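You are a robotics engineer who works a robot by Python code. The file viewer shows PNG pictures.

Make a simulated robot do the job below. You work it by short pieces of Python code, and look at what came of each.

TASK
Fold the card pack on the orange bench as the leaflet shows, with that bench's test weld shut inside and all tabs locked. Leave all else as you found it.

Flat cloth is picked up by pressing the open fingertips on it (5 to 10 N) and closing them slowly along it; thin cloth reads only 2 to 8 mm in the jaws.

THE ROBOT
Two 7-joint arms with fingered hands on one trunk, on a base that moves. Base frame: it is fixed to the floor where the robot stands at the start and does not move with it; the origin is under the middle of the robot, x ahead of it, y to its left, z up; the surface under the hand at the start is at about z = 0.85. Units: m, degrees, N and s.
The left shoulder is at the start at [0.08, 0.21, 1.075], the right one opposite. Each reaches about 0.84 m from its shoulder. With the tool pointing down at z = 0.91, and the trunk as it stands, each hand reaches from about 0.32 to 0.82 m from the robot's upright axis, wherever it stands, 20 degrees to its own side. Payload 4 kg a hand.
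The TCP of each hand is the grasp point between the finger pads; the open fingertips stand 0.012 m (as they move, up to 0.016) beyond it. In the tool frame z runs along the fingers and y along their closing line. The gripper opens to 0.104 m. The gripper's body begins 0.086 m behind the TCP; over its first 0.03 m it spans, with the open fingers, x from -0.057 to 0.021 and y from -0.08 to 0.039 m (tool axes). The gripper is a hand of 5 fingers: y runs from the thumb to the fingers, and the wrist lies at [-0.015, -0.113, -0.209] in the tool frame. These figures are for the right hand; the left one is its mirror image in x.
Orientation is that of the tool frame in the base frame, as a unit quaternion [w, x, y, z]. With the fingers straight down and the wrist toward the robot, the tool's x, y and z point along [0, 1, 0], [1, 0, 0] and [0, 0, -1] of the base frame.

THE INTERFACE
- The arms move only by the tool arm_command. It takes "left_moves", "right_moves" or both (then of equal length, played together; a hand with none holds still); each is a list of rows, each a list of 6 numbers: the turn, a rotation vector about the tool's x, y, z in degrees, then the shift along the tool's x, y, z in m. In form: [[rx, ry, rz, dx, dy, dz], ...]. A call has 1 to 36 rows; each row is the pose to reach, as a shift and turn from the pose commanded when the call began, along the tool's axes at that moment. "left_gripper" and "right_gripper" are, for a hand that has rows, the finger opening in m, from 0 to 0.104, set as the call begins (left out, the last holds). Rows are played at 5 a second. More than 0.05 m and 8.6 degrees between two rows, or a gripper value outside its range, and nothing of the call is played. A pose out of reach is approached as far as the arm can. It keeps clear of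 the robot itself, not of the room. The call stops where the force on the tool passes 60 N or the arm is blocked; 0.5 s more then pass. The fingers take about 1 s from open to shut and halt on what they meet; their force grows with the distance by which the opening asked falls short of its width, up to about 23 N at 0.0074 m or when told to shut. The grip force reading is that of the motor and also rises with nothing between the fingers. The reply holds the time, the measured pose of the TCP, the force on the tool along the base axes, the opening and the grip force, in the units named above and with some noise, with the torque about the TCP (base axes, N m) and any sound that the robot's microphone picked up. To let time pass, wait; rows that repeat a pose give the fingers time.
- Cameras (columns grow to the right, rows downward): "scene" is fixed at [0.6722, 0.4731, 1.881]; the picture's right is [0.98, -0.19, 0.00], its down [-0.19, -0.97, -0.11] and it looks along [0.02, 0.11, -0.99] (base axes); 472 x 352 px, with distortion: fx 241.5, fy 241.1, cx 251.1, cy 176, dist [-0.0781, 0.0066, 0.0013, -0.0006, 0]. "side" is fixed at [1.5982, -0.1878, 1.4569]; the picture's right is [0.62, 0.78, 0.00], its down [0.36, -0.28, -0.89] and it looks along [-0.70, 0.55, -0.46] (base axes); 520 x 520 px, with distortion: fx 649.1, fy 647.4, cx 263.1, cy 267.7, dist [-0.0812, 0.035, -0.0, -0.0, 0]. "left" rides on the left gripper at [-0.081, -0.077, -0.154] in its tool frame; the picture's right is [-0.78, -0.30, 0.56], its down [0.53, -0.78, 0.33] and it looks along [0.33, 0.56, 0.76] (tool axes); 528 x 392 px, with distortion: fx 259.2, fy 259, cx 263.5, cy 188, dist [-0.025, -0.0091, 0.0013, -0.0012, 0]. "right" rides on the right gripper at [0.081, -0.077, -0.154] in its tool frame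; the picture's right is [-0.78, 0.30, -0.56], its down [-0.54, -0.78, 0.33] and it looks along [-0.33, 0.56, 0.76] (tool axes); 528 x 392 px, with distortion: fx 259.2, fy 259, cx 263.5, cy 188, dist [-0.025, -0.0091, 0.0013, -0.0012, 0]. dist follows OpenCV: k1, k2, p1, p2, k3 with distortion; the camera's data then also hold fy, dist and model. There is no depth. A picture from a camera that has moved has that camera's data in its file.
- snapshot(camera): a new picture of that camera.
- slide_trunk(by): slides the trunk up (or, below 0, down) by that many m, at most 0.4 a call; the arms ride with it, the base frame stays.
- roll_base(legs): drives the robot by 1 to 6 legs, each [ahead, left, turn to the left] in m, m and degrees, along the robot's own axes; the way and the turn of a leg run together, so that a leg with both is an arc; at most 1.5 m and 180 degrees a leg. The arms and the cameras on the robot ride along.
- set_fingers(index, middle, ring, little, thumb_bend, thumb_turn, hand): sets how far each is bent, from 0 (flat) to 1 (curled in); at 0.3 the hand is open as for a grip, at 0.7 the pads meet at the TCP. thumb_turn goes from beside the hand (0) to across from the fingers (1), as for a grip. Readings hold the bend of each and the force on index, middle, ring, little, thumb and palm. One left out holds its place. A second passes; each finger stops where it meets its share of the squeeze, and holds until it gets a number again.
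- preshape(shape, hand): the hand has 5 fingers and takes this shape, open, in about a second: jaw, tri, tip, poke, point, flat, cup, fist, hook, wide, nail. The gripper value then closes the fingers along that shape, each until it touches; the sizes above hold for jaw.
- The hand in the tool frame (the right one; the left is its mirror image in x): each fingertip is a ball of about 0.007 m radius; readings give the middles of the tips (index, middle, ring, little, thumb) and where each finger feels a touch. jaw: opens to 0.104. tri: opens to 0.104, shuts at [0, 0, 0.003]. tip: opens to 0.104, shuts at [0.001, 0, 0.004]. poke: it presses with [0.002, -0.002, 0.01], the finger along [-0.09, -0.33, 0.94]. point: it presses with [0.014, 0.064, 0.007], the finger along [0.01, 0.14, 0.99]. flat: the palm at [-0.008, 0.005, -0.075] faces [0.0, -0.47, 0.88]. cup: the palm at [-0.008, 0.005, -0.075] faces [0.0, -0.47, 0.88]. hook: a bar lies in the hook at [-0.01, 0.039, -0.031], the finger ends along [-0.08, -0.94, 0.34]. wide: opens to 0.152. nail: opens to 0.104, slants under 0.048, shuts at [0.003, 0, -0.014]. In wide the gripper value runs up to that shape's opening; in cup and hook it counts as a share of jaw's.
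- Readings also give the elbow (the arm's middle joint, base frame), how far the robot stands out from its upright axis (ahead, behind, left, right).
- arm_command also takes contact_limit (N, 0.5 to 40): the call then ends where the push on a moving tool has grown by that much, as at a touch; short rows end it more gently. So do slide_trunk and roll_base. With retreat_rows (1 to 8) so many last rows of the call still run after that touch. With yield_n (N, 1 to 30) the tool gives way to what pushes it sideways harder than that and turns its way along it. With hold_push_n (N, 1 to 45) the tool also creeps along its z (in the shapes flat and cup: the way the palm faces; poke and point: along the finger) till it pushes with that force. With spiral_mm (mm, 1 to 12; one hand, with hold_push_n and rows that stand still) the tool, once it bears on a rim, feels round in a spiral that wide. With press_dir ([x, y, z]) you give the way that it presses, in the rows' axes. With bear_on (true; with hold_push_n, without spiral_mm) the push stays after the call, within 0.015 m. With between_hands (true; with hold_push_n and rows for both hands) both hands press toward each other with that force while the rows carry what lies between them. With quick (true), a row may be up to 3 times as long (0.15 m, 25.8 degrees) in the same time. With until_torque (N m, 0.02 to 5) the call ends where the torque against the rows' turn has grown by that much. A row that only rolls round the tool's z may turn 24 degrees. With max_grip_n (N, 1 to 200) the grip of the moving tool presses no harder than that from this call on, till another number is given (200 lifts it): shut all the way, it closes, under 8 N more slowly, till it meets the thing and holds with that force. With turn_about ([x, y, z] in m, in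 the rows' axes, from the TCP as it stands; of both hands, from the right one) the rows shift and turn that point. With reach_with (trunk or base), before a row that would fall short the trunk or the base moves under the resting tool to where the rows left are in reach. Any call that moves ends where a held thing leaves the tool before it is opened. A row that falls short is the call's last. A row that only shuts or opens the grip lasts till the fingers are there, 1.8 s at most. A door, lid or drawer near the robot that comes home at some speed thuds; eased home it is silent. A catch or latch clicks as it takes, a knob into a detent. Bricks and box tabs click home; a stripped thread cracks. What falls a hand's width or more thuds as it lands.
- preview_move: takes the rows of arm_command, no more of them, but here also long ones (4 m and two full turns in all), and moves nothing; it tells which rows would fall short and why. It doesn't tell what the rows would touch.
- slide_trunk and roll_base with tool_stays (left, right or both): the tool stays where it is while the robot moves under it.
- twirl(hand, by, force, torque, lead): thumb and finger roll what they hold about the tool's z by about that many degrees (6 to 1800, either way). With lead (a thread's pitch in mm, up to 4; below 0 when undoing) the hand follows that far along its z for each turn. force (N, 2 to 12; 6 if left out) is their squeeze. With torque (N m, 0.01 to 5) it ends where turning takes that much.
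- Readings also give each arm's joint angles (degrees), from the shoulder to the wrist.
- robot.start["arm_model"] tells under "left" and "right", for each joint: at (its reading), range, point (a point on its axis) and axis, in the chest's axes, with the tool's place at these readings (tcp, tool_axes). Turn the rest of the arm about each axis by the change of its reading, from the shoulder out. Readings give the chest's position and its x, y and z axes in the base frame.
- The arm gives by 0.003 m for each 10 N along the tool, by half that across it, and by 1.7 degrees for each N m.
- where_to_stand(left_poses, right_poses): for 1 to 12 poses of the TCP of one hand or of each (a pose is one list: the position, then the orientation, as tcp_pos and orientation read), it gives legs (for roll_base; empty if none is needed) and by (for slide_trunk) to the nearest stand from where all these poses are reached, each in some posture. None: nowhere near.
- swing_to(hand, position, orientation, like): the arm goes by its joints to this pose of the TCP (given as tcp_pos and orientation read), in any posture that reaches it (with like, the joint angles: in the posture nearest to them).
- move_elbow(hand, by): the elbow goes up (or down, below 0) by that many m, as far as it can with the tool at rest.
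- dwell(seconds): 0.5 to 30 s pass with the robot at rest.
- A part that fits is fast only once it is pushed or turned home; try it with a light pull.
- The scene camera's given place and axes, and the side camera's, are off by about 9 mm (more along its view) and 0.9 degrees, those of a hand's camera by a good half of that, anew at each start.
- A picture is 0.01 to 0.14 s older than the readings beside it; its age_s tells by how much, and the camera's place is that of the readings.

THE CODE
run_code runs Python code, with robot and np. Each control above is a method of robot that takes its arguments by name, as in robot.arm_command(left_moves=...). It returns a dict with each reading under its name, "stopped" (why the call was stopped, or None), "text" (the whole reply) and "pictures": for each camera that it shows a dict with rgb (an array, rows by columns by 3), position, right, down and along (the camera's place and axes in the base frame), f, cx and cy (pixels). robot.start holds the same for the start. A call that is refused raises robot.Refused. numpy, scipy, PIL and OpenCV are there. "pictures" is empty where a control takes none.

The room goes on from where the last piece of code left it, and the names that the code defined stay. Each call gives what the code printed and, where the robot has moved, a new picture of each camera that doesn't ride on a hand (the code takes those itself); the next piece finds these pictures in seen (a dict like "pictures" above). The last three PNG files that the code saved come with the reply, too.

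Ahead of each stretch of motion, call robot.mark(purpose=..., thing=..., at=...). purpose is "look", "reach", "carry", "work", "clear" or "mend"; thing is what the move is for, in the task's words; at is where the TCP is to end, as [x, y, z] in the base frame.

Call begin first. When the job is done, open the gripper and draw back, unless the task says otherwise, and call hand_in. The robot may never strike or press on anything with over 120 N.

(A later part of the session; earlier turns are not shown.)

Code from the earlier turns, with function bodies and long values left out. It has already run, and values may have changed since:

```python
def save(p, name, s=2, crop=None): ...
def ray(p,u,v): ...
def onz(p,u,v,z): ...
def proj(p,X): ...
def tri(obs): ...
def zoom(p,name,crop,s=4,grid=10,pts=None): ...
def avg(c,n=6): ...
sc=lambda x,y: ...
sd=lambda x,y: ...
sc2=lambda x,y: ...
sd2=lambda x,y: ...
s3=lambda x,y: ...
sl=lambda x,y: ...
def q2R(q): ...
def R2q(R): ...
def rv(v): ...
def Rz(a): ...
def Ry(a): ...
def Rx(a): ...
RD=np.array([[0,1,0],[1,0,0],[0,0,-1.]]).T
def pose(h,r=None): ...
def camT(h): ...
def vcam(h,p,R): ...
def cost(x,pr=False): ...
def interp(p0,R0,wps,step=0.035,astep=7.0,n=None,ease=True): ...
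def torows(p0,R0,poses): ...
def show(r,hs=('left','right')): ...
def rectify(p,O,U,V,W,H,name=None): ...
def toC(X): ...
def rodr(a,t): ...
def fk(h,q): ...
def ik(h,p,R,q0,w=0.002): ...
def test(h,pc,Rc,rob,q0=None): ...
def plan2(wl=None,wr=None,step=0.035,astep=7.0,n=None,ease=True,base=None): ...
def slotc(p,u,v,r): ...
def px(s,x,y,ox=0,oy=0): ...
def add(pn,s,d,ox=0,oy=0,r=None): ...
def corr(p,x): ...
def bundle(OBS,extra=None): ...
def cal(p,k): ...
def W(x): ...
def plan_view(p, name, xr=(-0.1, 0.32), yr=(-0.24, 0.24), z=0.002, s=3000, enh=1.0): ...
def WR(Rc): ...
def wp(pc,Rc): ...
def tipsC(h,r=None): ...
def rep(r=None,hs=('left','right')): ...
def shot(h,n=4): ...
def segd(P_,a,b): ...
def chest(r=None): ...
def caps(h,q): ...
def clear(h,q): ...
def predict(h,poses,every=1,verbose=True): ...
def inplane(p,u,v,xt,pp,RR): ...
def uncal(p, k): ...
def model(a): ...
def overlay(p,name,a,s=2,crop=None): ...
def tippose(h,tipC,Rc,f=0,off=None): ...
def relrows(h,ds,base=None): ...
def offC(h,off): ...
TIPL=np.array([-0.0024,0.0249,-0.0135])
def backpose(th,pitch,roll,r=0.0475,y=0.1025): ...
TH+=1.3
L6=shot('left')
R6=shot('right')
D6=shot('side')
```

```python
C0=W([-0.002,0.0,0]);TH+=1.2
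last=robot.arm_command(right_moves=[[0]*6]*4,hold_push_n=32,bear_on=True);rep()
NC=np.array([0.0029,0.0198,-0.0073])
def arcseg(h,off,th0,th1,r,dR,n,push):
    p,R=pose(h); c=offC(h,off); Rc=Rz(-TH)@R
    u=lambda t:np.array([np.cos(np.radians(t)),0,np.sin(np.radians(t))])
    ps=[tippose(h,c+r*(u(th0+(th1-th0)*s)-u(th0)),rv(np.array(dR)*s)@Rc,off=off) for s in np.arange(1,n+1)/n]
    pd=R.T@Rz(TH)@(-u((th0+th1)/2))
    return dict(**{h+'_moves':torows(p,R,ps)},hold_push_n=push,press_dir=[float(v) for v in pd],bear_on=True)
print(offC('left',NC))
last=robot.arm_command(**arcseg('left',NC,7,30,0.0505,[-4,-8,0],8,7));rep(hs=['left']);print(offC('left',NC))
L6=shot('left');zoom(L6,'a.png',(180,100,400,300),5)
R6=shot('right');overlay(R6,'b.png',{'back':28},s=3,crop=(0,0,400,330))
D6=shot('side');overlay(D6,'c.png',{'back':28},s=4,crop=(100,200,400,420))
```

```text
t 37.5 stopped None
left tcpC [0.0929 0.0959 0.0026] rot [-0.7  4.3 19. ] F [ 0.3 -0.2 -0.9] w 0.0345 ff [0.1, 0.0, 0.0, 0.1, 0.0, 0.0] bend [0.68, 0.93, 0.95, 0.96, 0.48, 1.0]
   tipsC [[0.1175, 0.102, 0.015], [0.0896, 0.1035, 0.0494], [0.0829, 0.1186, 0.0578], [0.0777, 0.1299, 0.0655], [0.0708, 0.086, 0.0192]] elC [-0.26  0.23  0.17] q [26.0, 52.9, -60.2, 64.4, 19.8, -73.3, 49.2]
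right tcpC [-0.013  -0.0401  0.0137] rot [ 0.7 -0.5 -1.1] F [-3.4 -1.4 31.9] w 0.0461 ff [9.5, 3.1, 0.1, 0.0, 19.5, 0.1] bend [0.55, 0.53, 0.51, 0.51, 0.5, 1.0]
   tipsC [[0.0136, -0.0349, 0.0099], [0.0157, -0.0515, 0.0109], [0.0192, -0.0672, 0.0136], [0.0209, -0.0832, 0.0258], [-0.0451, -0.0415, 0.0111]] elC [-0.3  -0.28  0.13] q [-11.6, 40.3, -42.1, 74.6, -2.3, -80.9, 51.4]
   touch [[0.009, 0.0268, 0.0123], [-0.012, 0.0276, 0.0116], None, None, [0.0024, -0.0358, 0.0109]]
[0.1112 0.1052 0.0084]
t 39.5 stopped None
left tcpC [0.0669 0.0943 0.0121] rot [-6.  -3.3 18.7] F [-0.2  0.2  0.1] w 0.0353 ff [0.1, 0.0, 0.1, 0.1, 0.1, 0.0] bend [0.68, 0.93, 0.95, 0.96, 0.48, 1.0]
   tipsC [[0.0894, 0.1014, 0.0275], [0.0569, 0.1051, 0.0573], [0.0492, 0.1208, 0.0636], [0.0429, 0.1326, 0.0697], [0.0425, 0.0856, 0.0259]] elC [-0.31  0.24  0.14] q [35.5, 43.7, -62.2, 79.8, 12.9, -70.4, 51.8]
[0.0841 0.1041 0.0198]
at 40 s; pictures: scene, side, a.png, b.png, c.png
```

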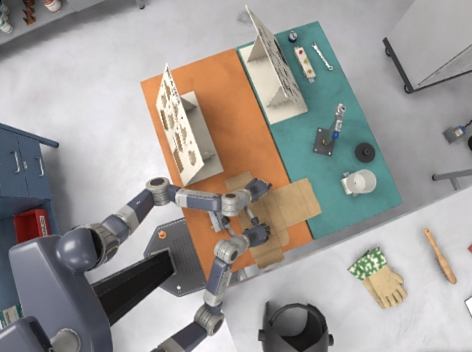

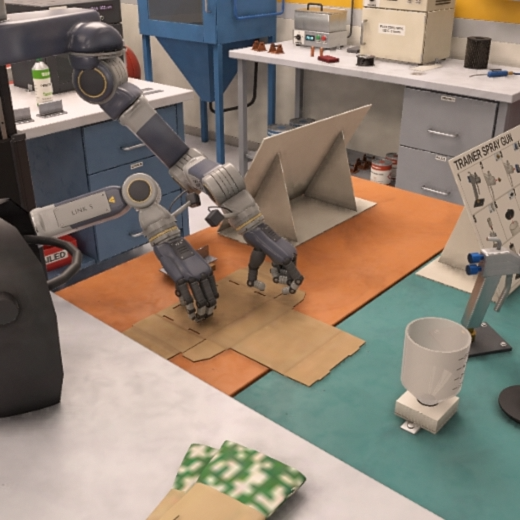

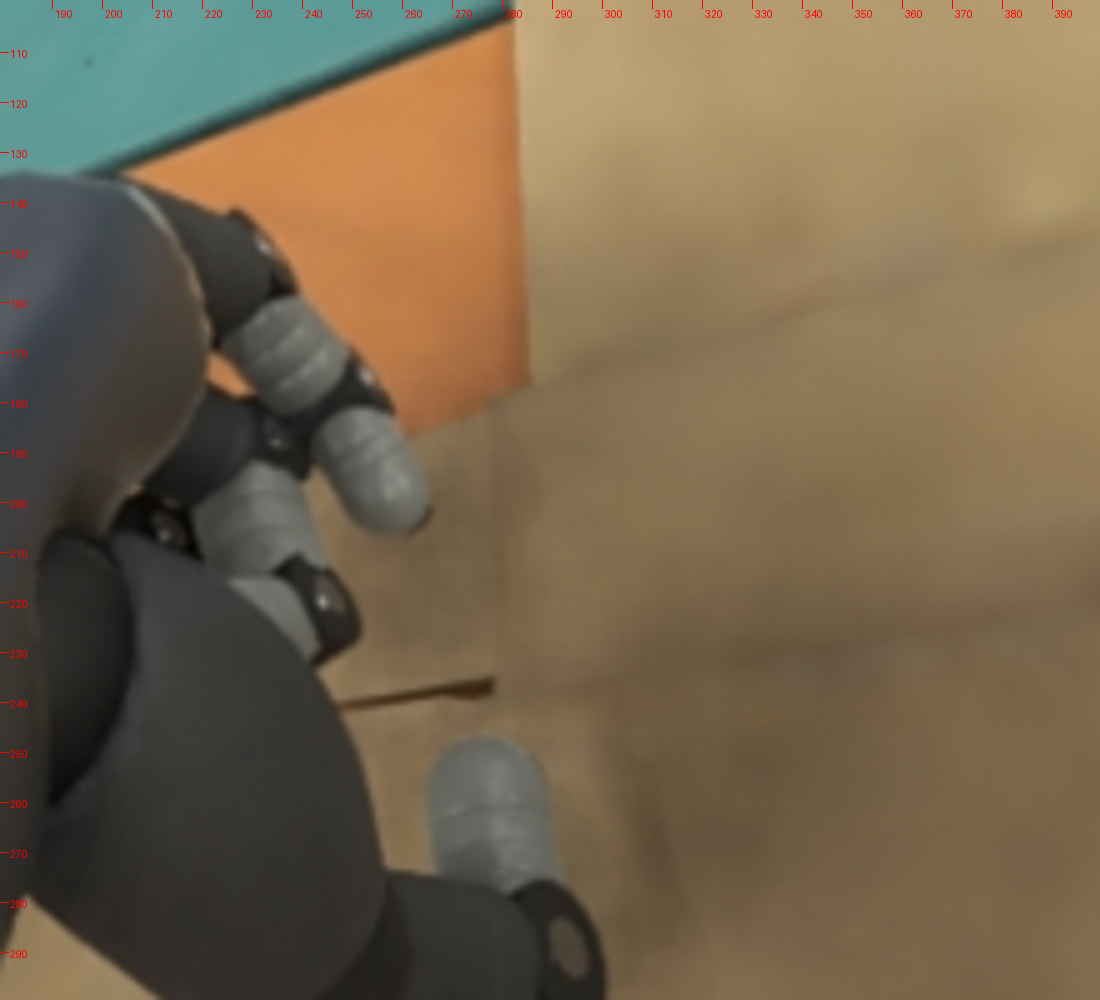

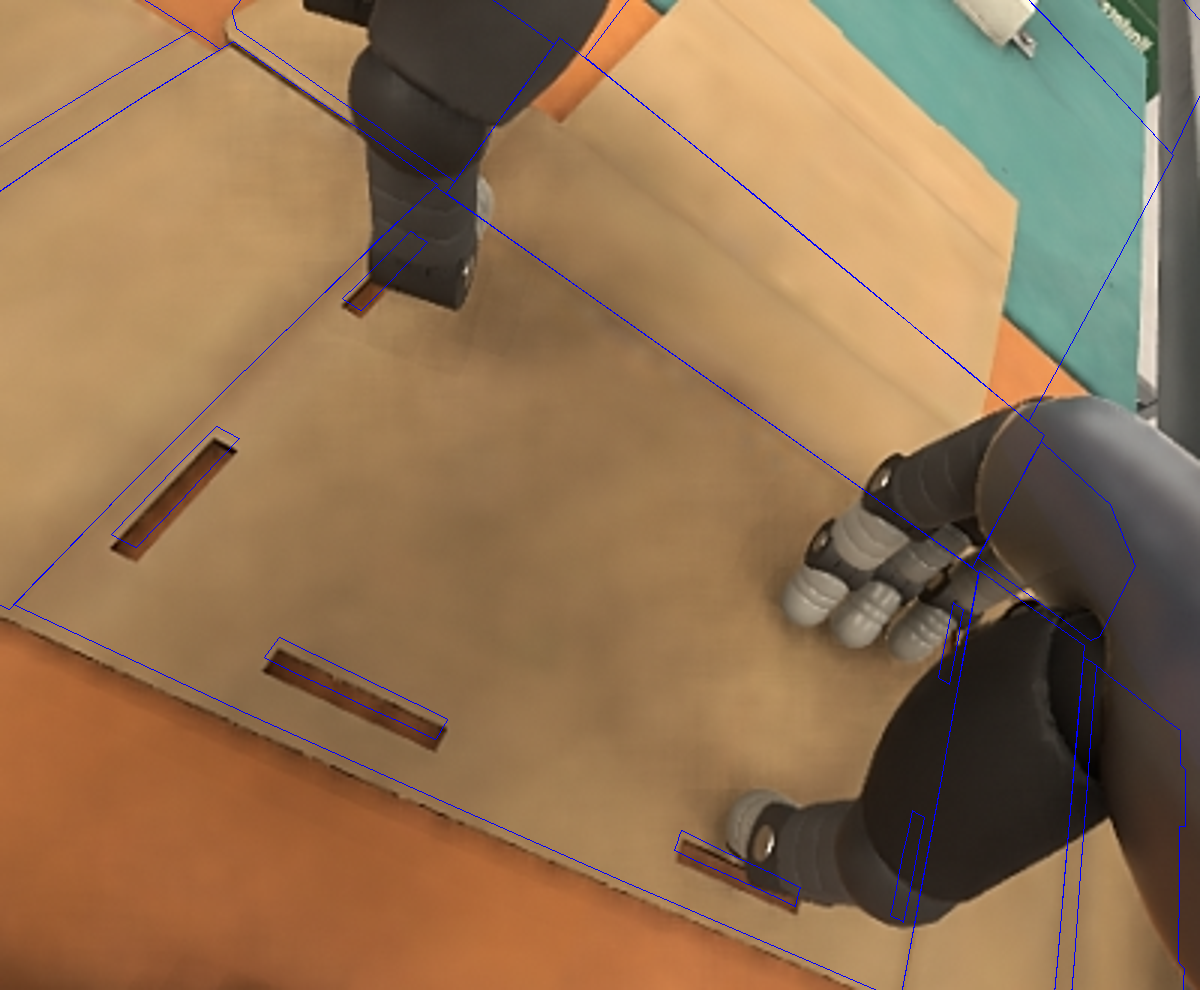

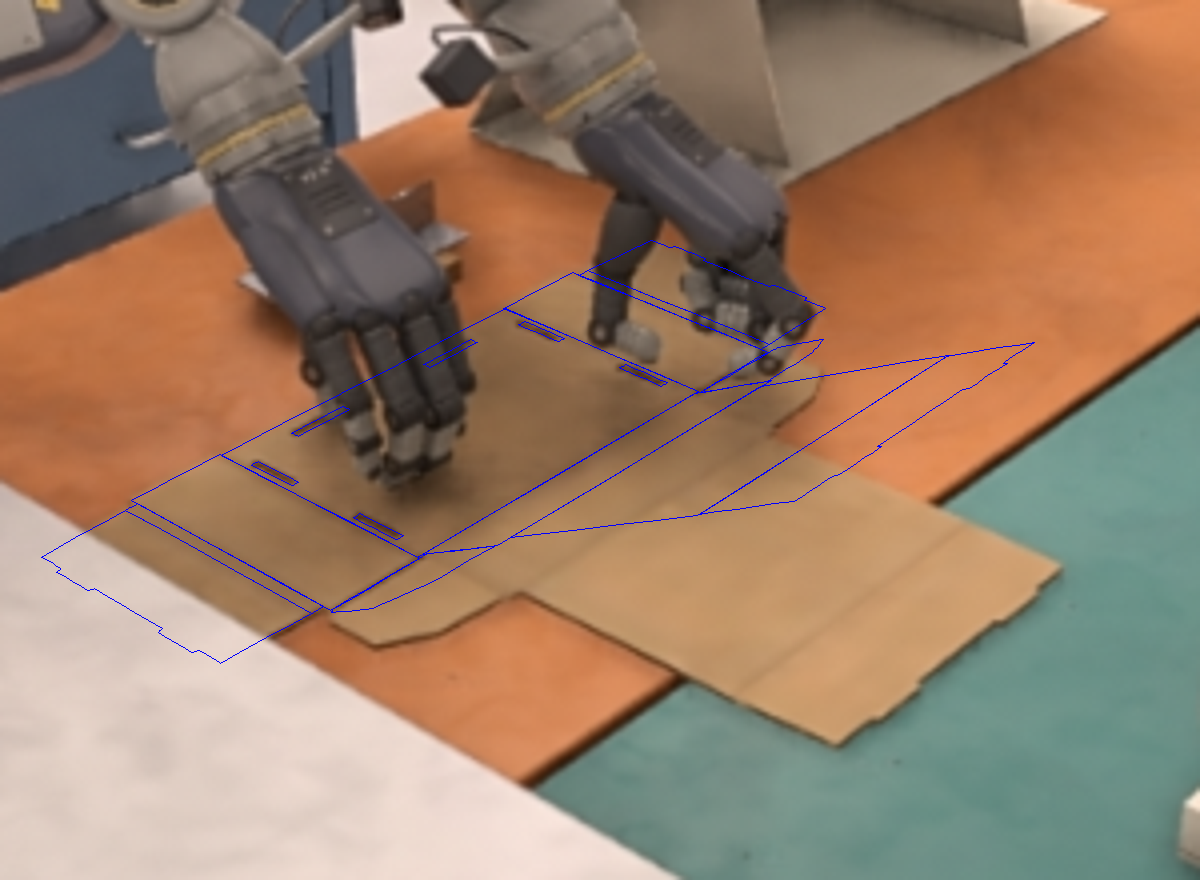

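```python
plan_view(L6,'a.png',xr=(-.0,.32),yr=(-.12,.22),enh=2)
plan_view(R6,'b.png',xr=(-.08,.32),yr=(-.12,.22),enh=2)
```

```text
at 40 s; pictures: a.png, b.png
```

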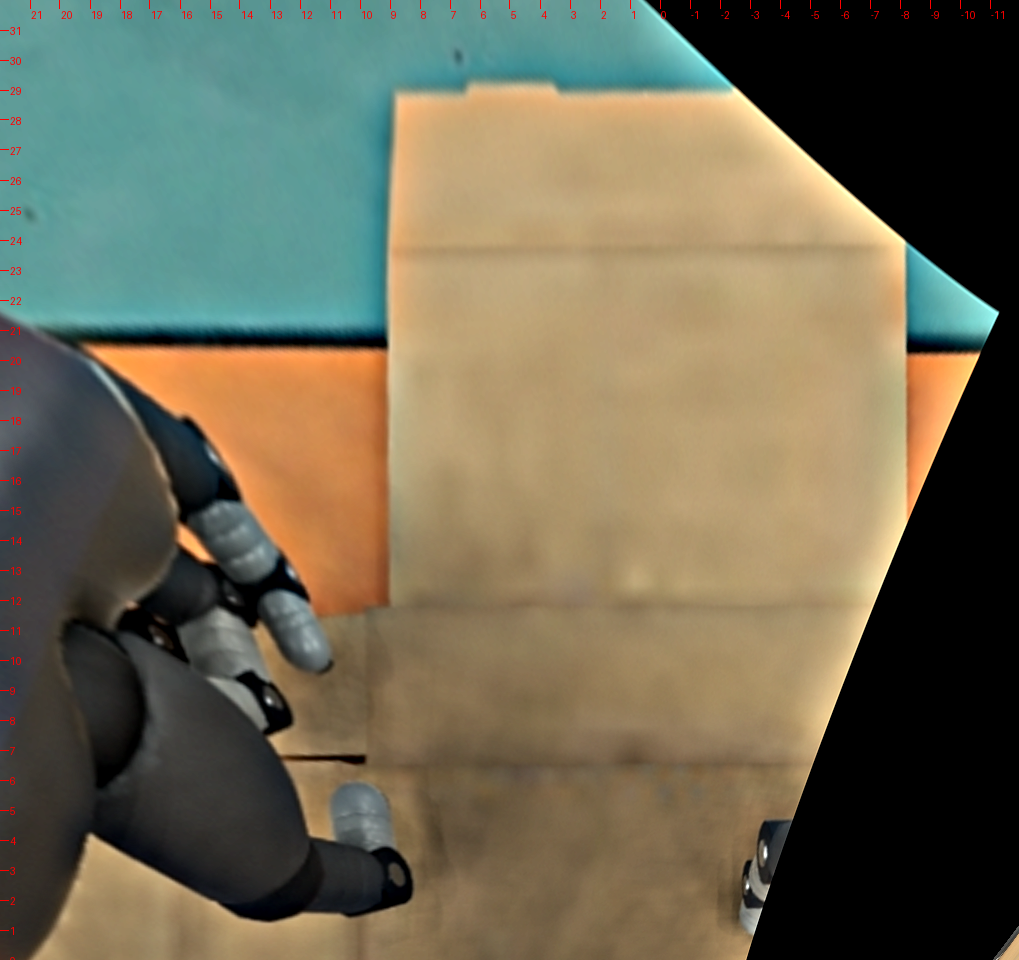

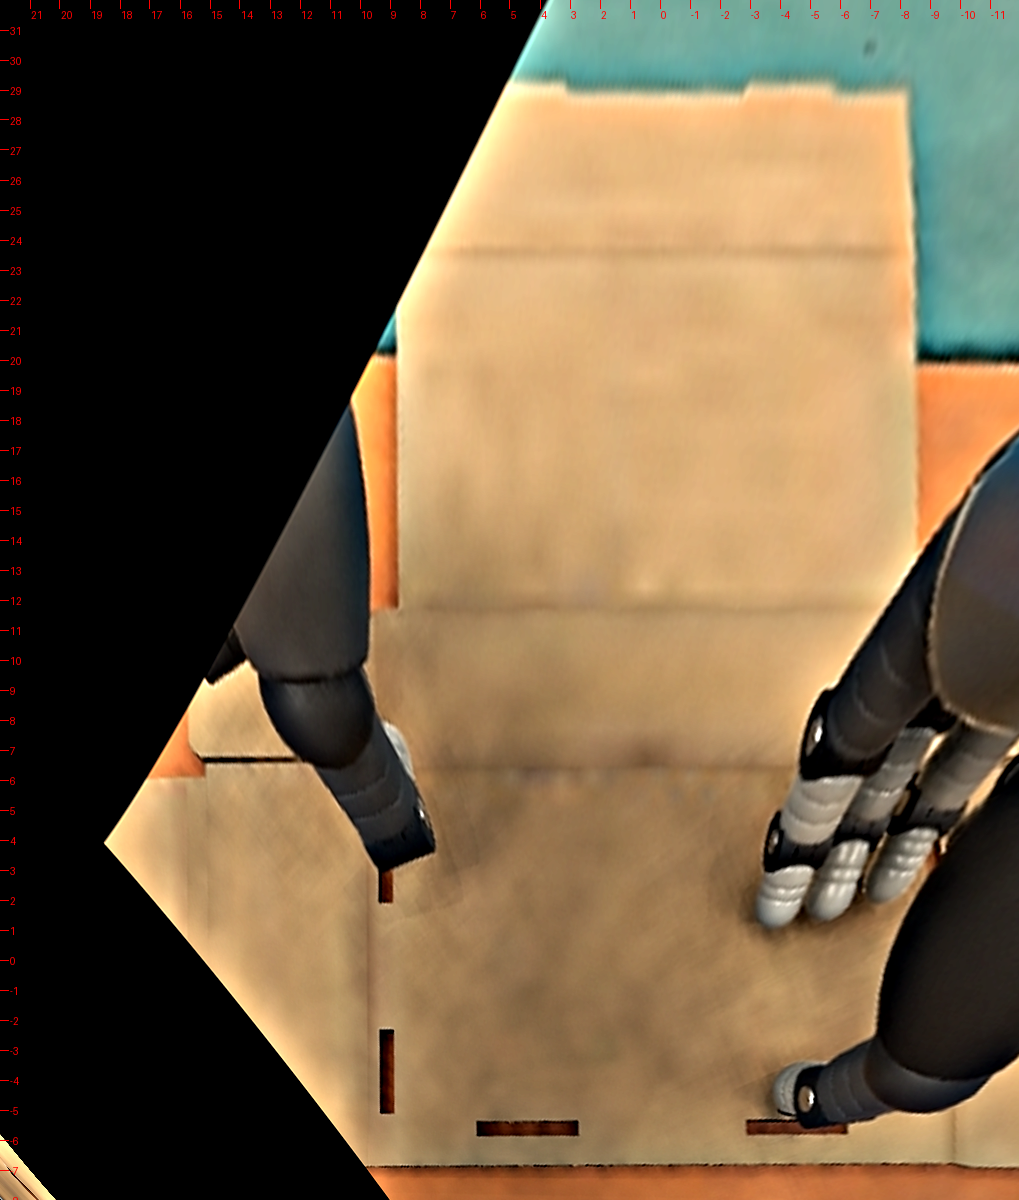

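```python
C0=W([-0.0015,0.002,0])
robot.mark(purpose='mend',thing='back wall: set the nail again',at=W([0.104,0.095,-0.005]).tolist())
Rn=Rz(20)@Ry(4)@RD
w=[tippose('left',[0.122,0.1,0.022],Rz(20)@Ry(3)@RD,off=TIPL),tippose('left',[0.129,0.1005,0.010],Rn,off=TIPL)]
last=robot.arm_command(**plan2(w,step=.014,astep=6))
t=offC('left',TIPL);print(t)
robot.mark(purpose='work',thing='fold the back wall up',at=W([0.06,0.095,0.035]).tolist())
d=np.array([0.1215-t[0],0.1005-t[1],0])
last=robot.arm_command(left_moves=relrows('left',[d*s for s in (0,0,0,0,.3,.6,.85,1)]),hold_push_n=3,bear_on=True);rep(hs=['left'])
def arcseg(h,off,ths,r,dR,push,pdeg,z0=0):
    p,R=pose(h); c=offC(h,off); Rc=Rz(-TH)@R; th0,th1=ths[0],ths[-1]
    u=lambda t:np.array([np.cos(np.radians(t)),0,np.sin(np.radians(t))])
    ps=[tippose(h,c+r*(u(t)-u(th0))+[0,0,z0*(t>th0)],rv(np.array(dR)*(t-th0)/(th1-th0))@Rc,off=off) for t in ths[1:]]
    pd=R.T@Rz(TH)@(-u(pdeg))
    return dict(**{h+'_moves':torows(p,R,ps)},hold_push_n=push,press_dir=[float(v) for v in pd],bear_on=True)
last=robot.arm_command(**arcseg('left',NC,[0,0,0,5,12,20,28,36],0.0505,[-5,-9,0],7,12,z0=0.001));rep(hs=['left']);print(offC('left',NC))
if last['left_finger forces'][0]>2:
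    last=robot.arm_command(**arcseg('left',NC,[36,43,51,59,66,70],0.0505,[-7,-6,0],7,50));rep(hs=['left']);print(offC('left',NC))
L6=shot('left',2);zoom(L6,'a.png',(180,100,400,300),5)
R6=shot('right',2);overlay(R6,'b.png',{'back':70},s=3,crop=(0,0,400,330))
D6=shot('side',2);overlay(D6,'c.png',{'back':70},s=4,crop=(100,150,400,420))
```

```text
[0.1296 0.1005 0.0098]
t 43.5 stopped None
left tcpC [ 0.0984  0.0941 -0.0051] rot [-1.1  4.  20.3] F [1.1 1.3 4.3] w 0.0348 ff [4.5, 0.1, 0.0, 0.1, 0.0, 0.0] bend [0.68, 0.93, 0.95, 0.96, 0.48, 1.0]
   tipsC [[0.1224, 0.1014, 0.0064], [0.0946, 0.1019, 0.0416], [0.0875, 0.1169, 0.05], [0.0819, 0.1281, 0.0576], [0.0764, 0.0838, 0.0114]] elC [-0.26  0.22  0.17] q [24.9, 51.9, -58.6, 62.6, 18.0, -72.1, 49.8]
   touch [[-0.0056, 0.0195, -0.0058], None, None, None, None]
t 45.4 stopped None
left tcpC [0.0794 0.0945 0.0186] rot [-7.5 -3.9 19.7] F [ 0.3 -0.8  0.3] w 0.0358 ff [0.0, 0.0, 0.0, 0.0, 0.1, 0.0] bend [0.68, 0.93, 0.95, 0.96, 0.48, 1.0]
   tipsC [[0.1024, 0.1029, 0.0343], [0.0685, 0.1063, 0.0633], [0.0605, 0.122, 0.0692], [0.0539, 0.1338, 0.0749], [0.055, 0.0857, 0.0323]] elC [-0.31  0.24  0.14] q [34.0, 44.1, -59.3, 78.1, 13.0, -69.3, 51.6]
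[0.0964 0.1048 0.0263]
at 45 s; pictures: scene, side, a.png, b.png, c.png
```

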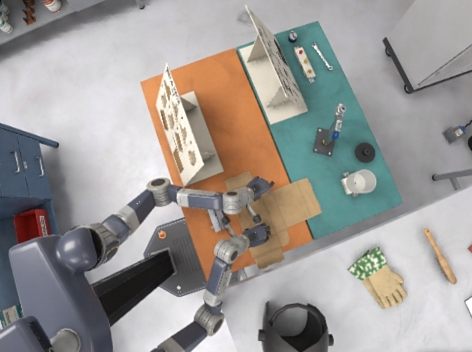

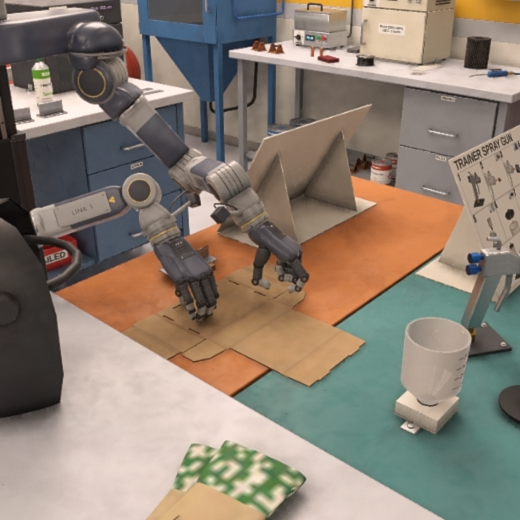

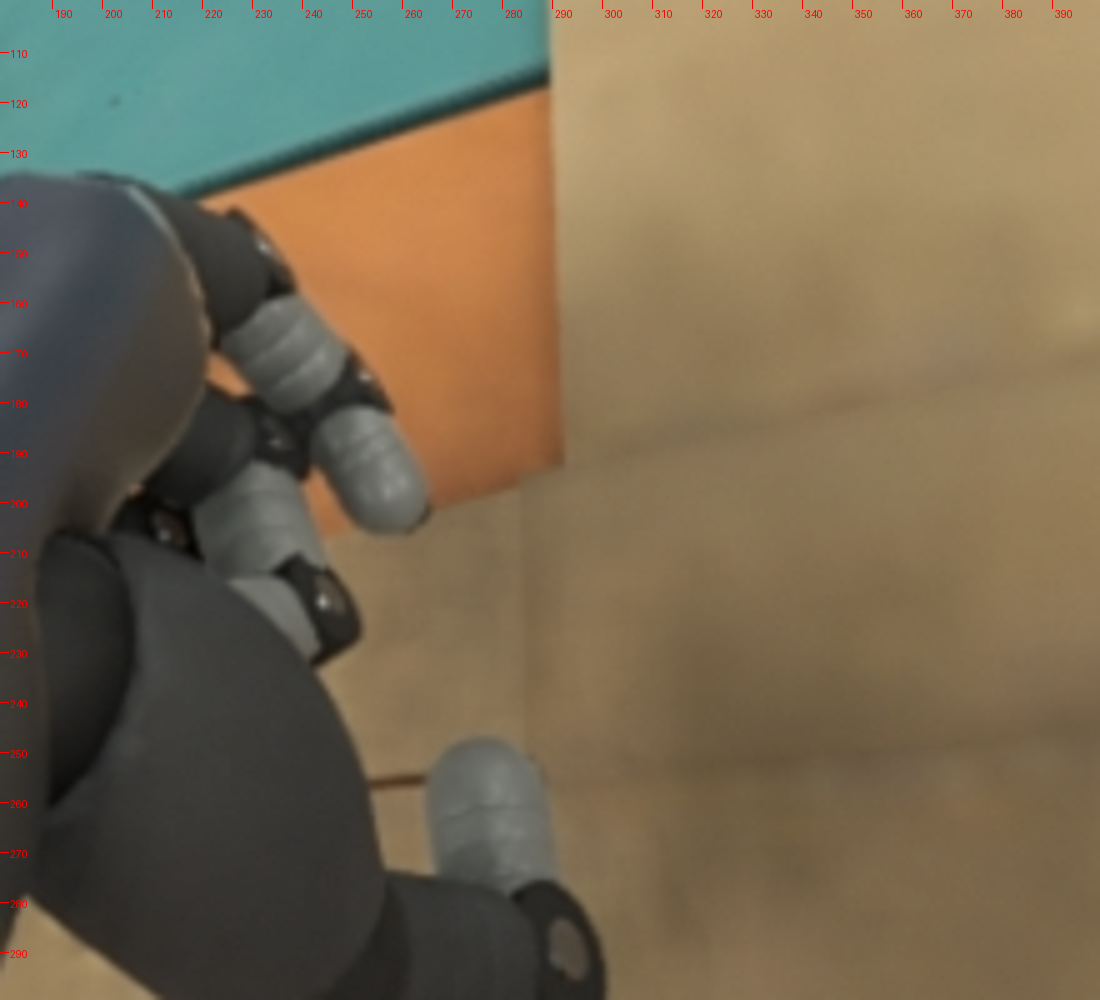

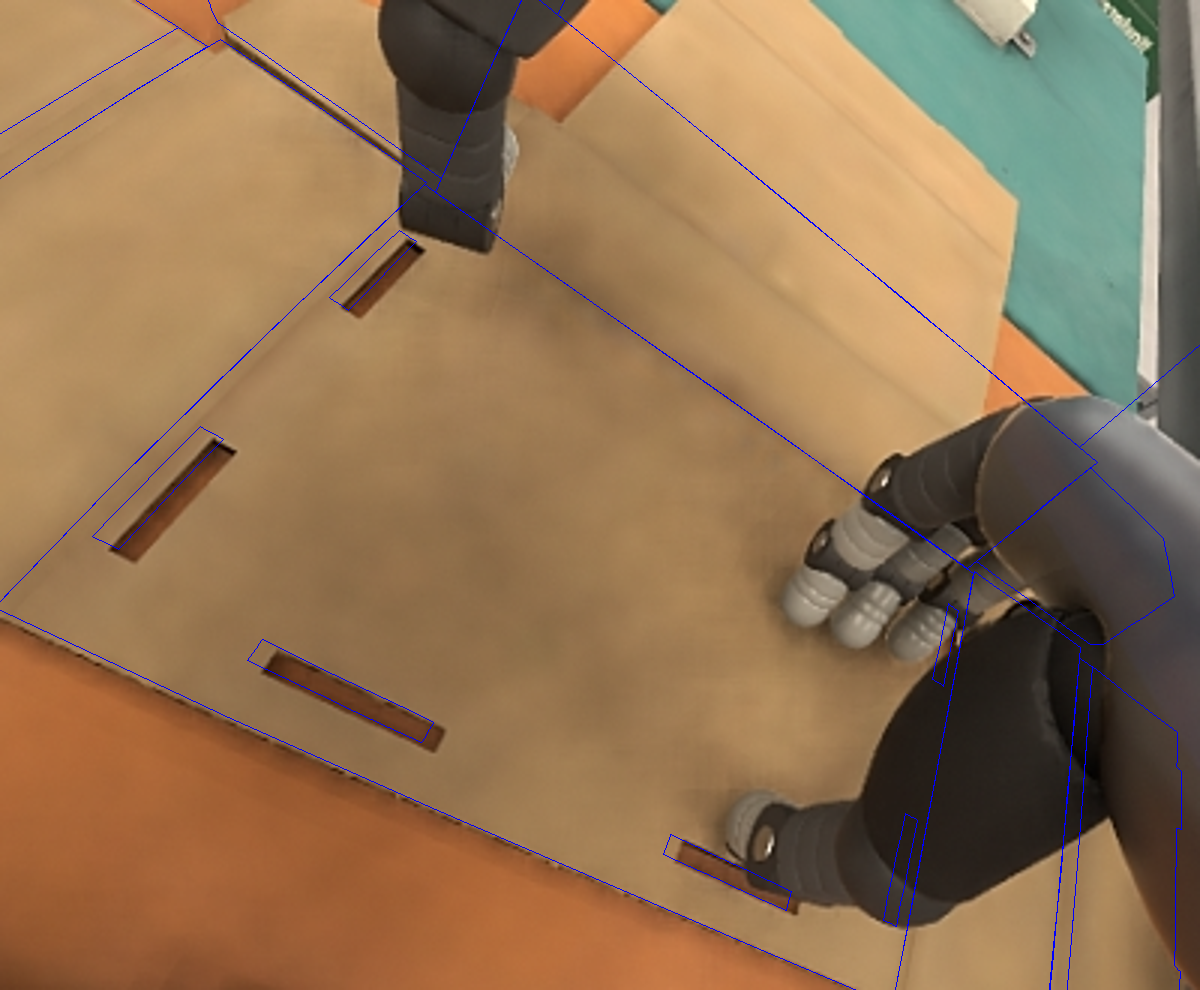

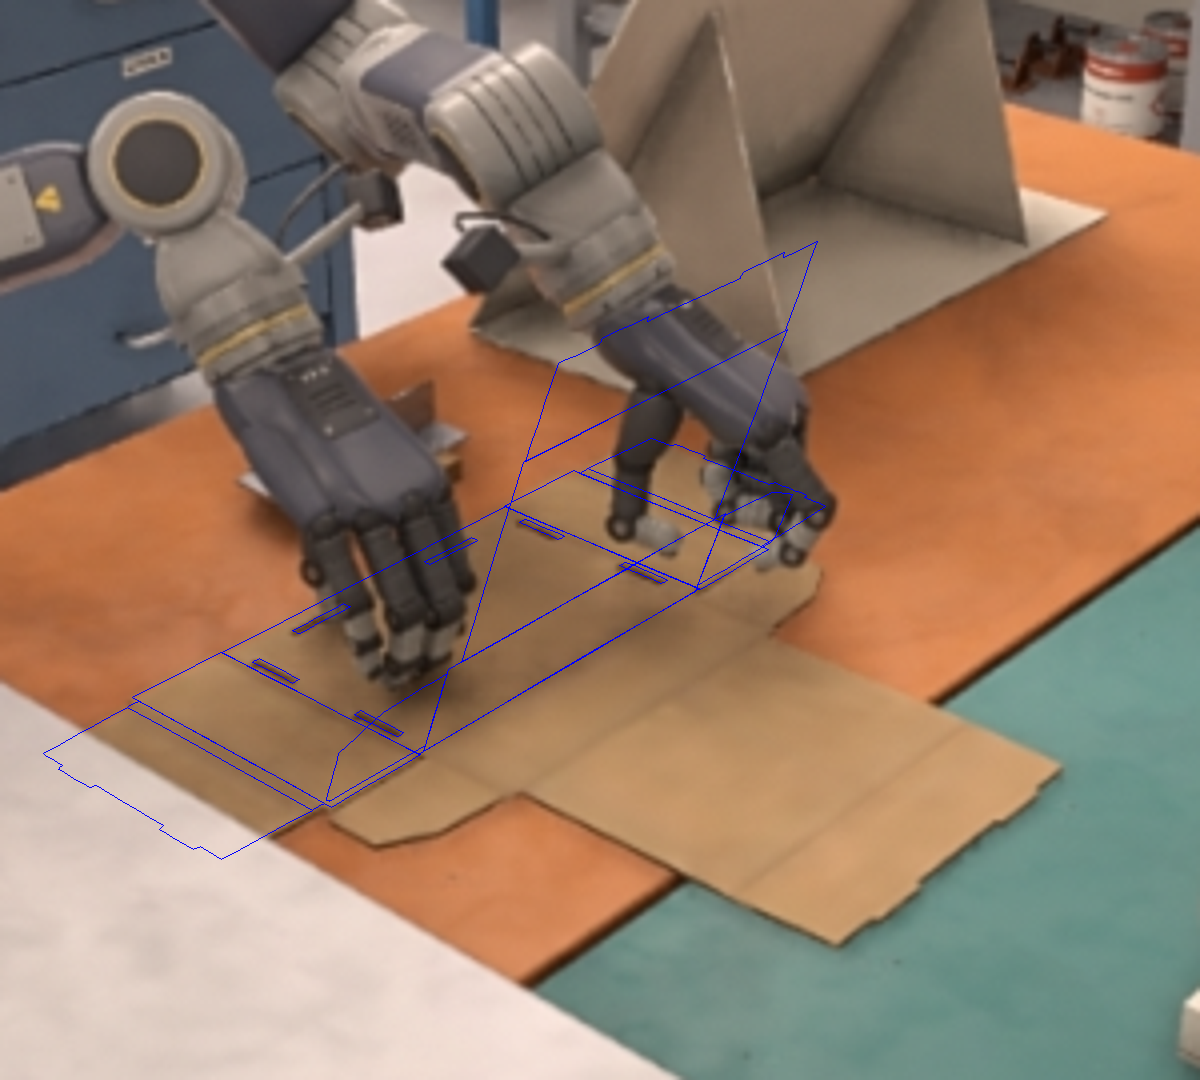

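```python
Rn=Rz(36)@Rx(2)@Ry(3)@RD
w=[tippose('left',[0.17,0.102,0.03],Rz(30)@Ry(3)@RD,off=TIPL),tippose('left',[0.192,0.102,0.0105],Rn,off=TIPL)]
predict('left',interp(*pose('left'),w),every=2)
kw=plan2(w,step=.025,astep=6);print(robot.preview_move(**kw)['text'])
```

```text
1 [0.128 0.092 0.018] err 0.000 0.0 [ 20.  56. -55.  56.  16. -72.  56.] [(np.float64(0.05), 'elbow', 'stand'), (np.float64(0.055), 'fore', 'stand')]
3 [ 0.17   0.089 -0.002] err 0.000 0.0 [  5.  66. -53.  26.  17. -66.  62.] [(np.float64(0.078), 'elbow', 'stand'), (np.float64(0.094), 'fore', 'stand')]
every row is in reach
left fingertips at the last pose, as now bent (base frame): [[0.844, 0.559, 0.811], [0.819, 0.546, 0.846], [0.805, 0.555, 0.855], [0.796, 0.563, 0.862], [0.81, 0.523, 0.815]]
at 45 s; pictures: scene, side
```

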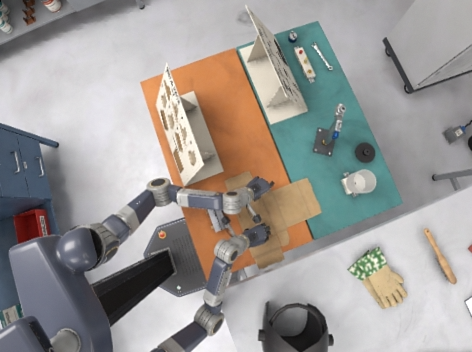

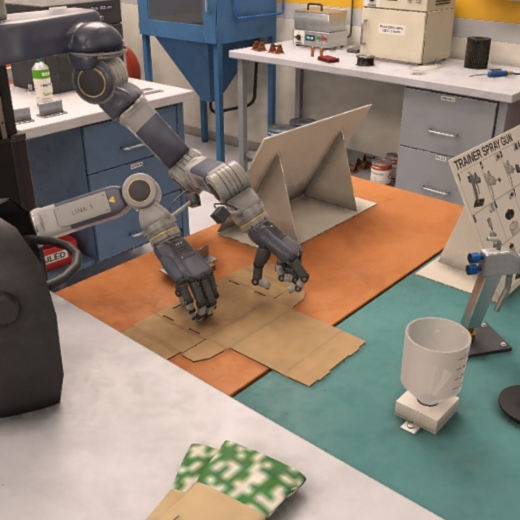

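```python
w=[tippose('left',[0.17,0.102,0.03],Rz(30)@Ry(3)@RD,off=TIPL),tippose('left',[0.188,0.101,0.0105],Rn,off=TIPL)]
robot.mark(purpose='mend',thing='lid and back wall: nail at the lid edge',at=w[-1][0].tolist())
last=robot.arm_command(**plan2(w,step=.022,astep=6))
last=robot.arm_command(left_moves=[[0]*6]*5,hold_push_n=2.5,bear_on=True);rep()
L6=shot('left',2);overlay(L6,'a.png',{},s=5,crop=(180,100,400,300))
```

```text
t 48.5 stopped None
left tcpC [ 0.1653  0.0859 -0.0058] rot [ 0.8  3.5 35.9] F [0.1 0.8 2.3] w 0.036 ff [2.2, 0.0, 0.0, 0.0, 0.0, 0.1] bend [0.68, 0.93, 0.95, 0.96, 0.48, 1.0]
   tipsC [[0.1878, 0.0992, 0.0072], [0.1599, 0.0905, 0.0412], [0.1491, 0.1027, 0.0501], [0.1408, 0.1117, 0.0582], [0.147, 0.0695, 0.0101]] elC [-0.2   0.14  0.23] q [5.0, 64.8, -51.8, 28.7, 14.9, -67.5, 62.3]
   touch [[-0.0064, 0.0214, -0.0067], None, None, None, None]
right tcpC [-0.012  -0.043   0.0139] rot [ 0.7 -0.5 -1.1] F [-3.2 -1.2 31. ] w 0.0463 ff [8.9, 3.1, 0.0, 0.1, 19.2, 0.0] bend [0.56, 0.53, 0.51, 0.51, 0.5, 1.0]
   tipsC [[0.0146, -0.0378, 0.0101], [0.0167, -0.0544, 0.0111], [0.0202, -0.0701, 0.0138], [0.0219, -0.0861, 0.026], [-0.0446, -0.0449, 0.0103]] elC [-0.3  -0.29  0.12] q [-11.6, 40.3, -42.1, 74.6, -2.3, -80.9, 51.4]
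   touch [[0.0096, 0.027, 0.0116], [-0.0124, 0.028, 0.0108], None, None, [0.0019, -0.0356, 0.0104]]
at 49 s; pictures: scene, side, a.png
```

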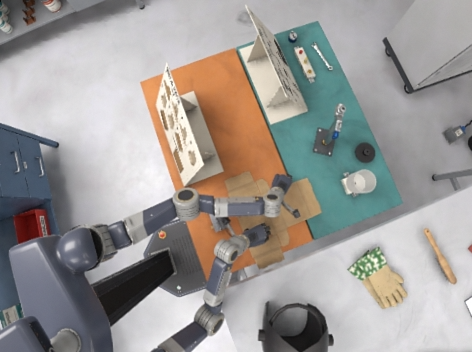

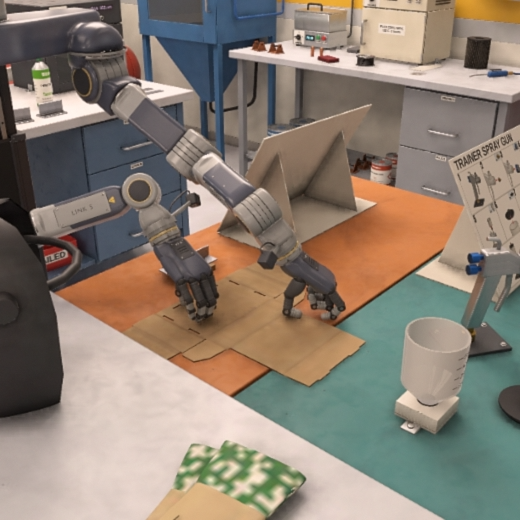

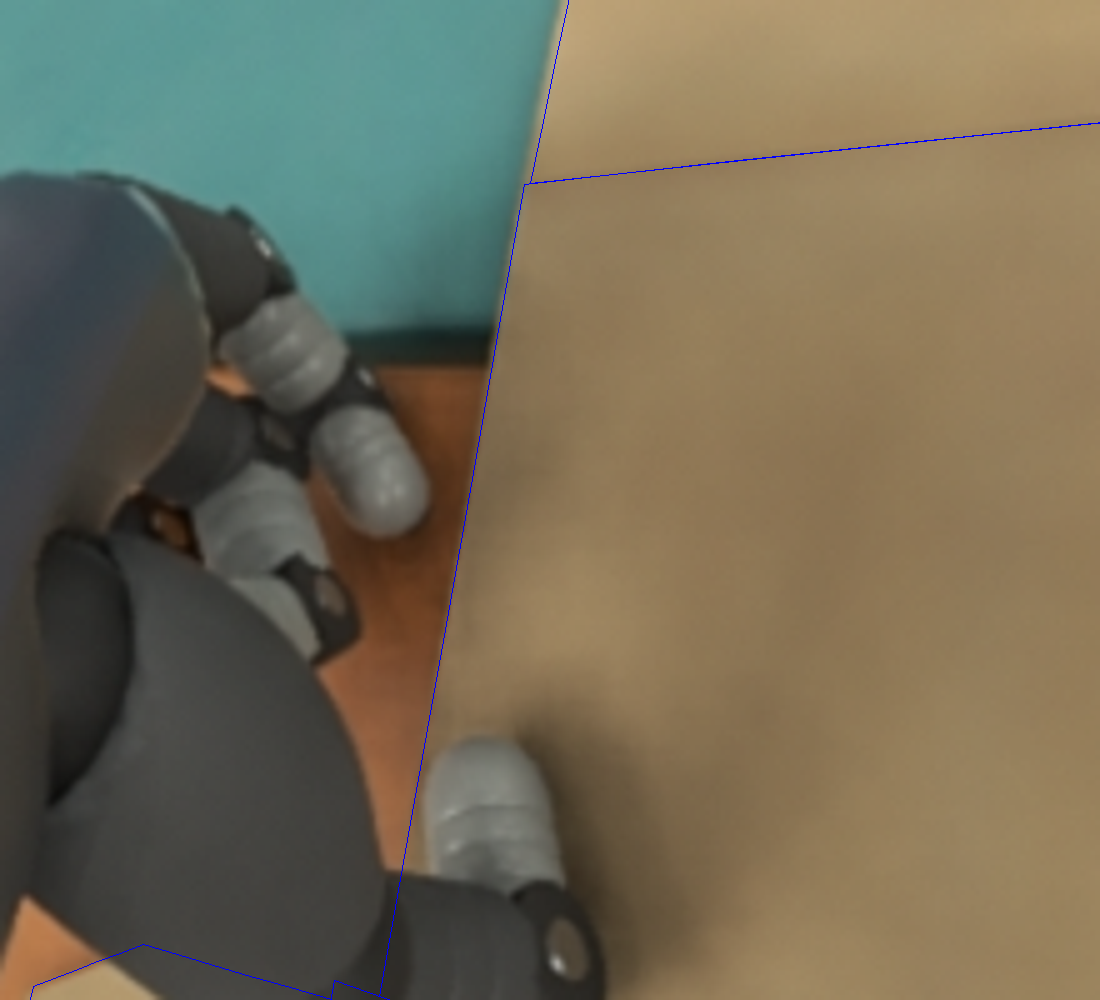

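```python
robot.mark(purpose='work',thing='lid edge: nail against it',at=W([0.165,0.08,-0.005]).tolist())
last=robot.arm_command(left_moves=relrows('left',[[0,-.0055*s,0] for s in (.3,.6,.85,1)]),hold_push_n=2.5,bear_on=True);rep(hs=['left'])
def pdir(h,d): return [float(v) for v in pose(h)[1].T@Rz(TH)@np.array(d,float)]
last=robot.arm_command(left_moves=[[0]*6]*5,hold_push_n=5,press_dir=pdir('left',[0,-1,0]),bear_on=True);rep(hs=['left'])
L6=shot('left',2);overlay(L6,'a.png',{},s=5,crop=(180,100,400,300))
```

```text
t 49.6 stopped None
left tcpC [ 0.1662  0.0818 -0.0056] rot [ 0.8  3.4 36. ] F [0.2 0.1 3.1] w 0.0352 ff [2.9, 0.0, 0.0, 0.1, 0.0, 0.0] bend [0.68, 0.93, 0.95, 0.96, 0.48, 1.0]
   tipsC [[0.1878, 0.0943, 0.0067], [0.1608, 0.0862, 0.0414], [0.15, 0.0984, 0.0503], [0.1416, 0.1074, 0.0584], [0.1479, 0.0653, 0.0103]] elC [-0.2   0.14  0.23] q [4.4, 65.0, -51.7, 28.3, 14.8, -67.6, 62.8]
   touch [[-0.0047, 0.0206, -0.0066], None, None, None, None]
t 50.9 stopped None
left tcpC [ 0.1662  0.0769 -0.0055] rot [ 0.7  3.3 36.2] F [0.  2.1 3. ] w 0.0351 ff [5.3, 0.0, 0.0, 0.0, 0.1, 0.0] bend [0.67, 0.93, 0.95, 0.96, 0.48, 1.0]
   tipsC [[0.1886, 0.0901, 0.0056], [0.1606, 0.0814, 0.0415], [0.1498, 0.0935, 0.0504], [0.1414, 0.1025, 0.0584], [0.1479, 0.0603, 0.0104]] elC [-0.2   0.14  0.23] q [3.7, 65.2, -51.7, 27.9, 14.6, -67.9, 63.3]
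   touch [[-0.0053, 0.0212, -0.0067], None, None, None, None]
at 51 s; pictures: scene, side, a.png
```

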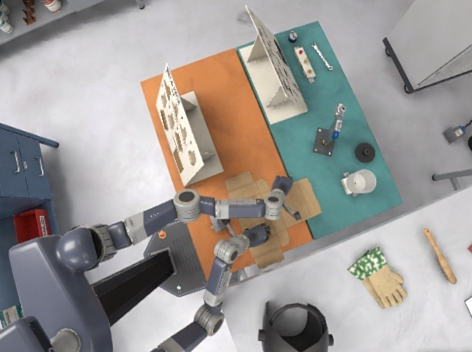

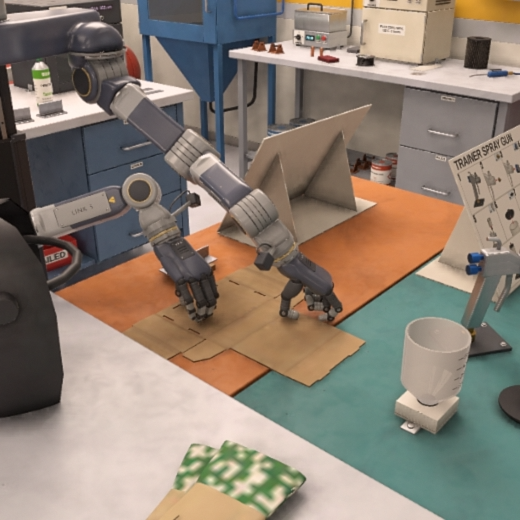

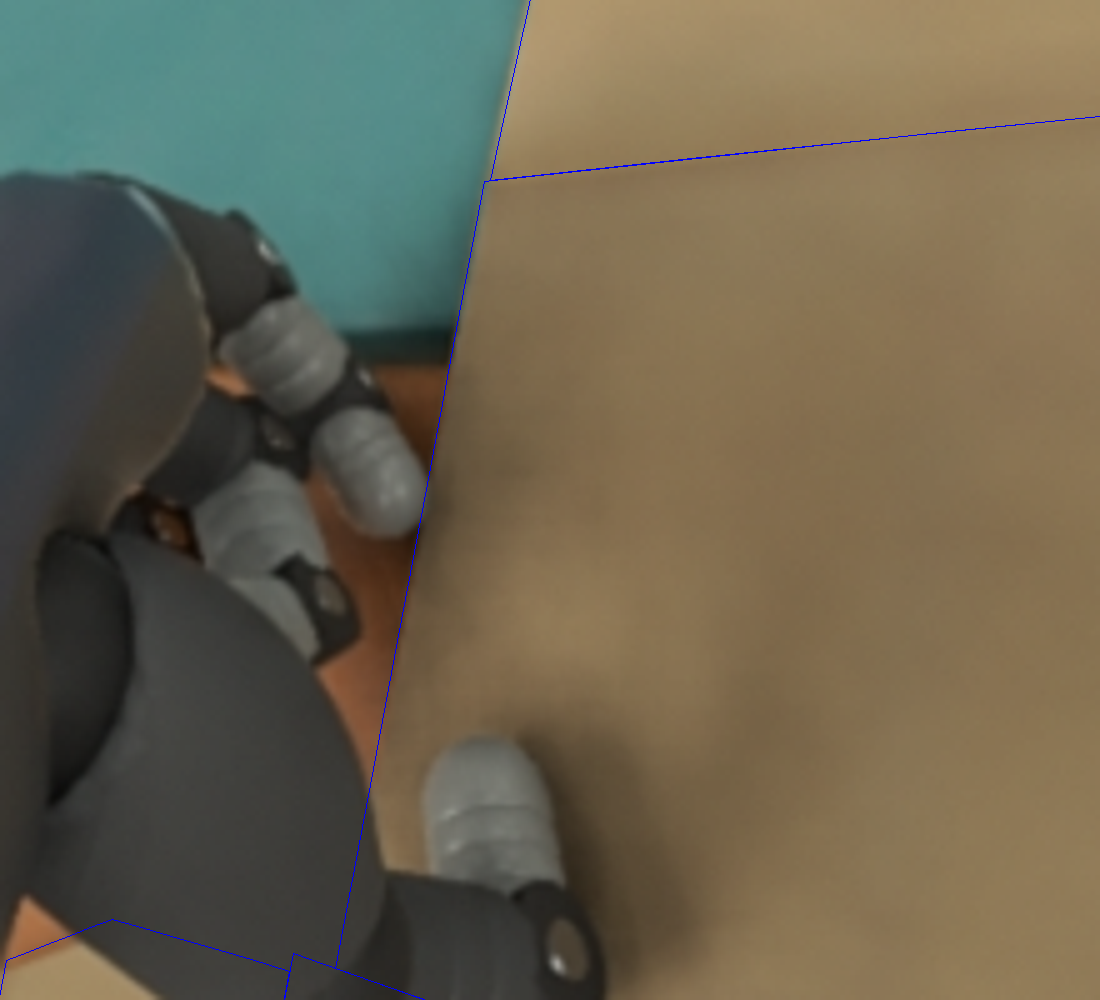

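```python
last=robot.arm_command(left_moves=[[0]*6]*5,hold_push_n=5,press_dir=pdir('left',[0,-1,0]),bear_on=True);rep(hs=['left'])
L6=shot('left',2);zoom(L6,'a.png',(225,160,305,230),12)
D6=shot('side',2);overlay(D6,'c.png',{},s=5,crop=(200,260,400,400))
```

```text
t 52.1 stopped None
left tcpC [ 0.1666  0.0766 -0.0053] rot [ 0.8  3.6 36.2] F [0.2 4.1 2.7] w 0.0348 ff [6.7, 0.0, 0.1, 0.0, 0.0, 0.0] bend [0.67, 0.93, 0.95, 0.96, 0.48, 1.0]
   tipsC [[0.189, 0.0899, 0.0057], [0.1612, 0.0811, 0.0417], [0.1504, 0.0932, 0.0506], [0.142, 0.1022, 0.0587], [0.1484, 0.06, 0.0107]] elC [-0.19  0.14  0.23] q [3.5, 65.3, -51.6, 27.5, 14.6, -67.9, 63.4]
   touch [[-0.0046, 0.0212, -0.0064], None, None, None, None]
at 52 s; pictures: scene, side, a.png, c.png
```

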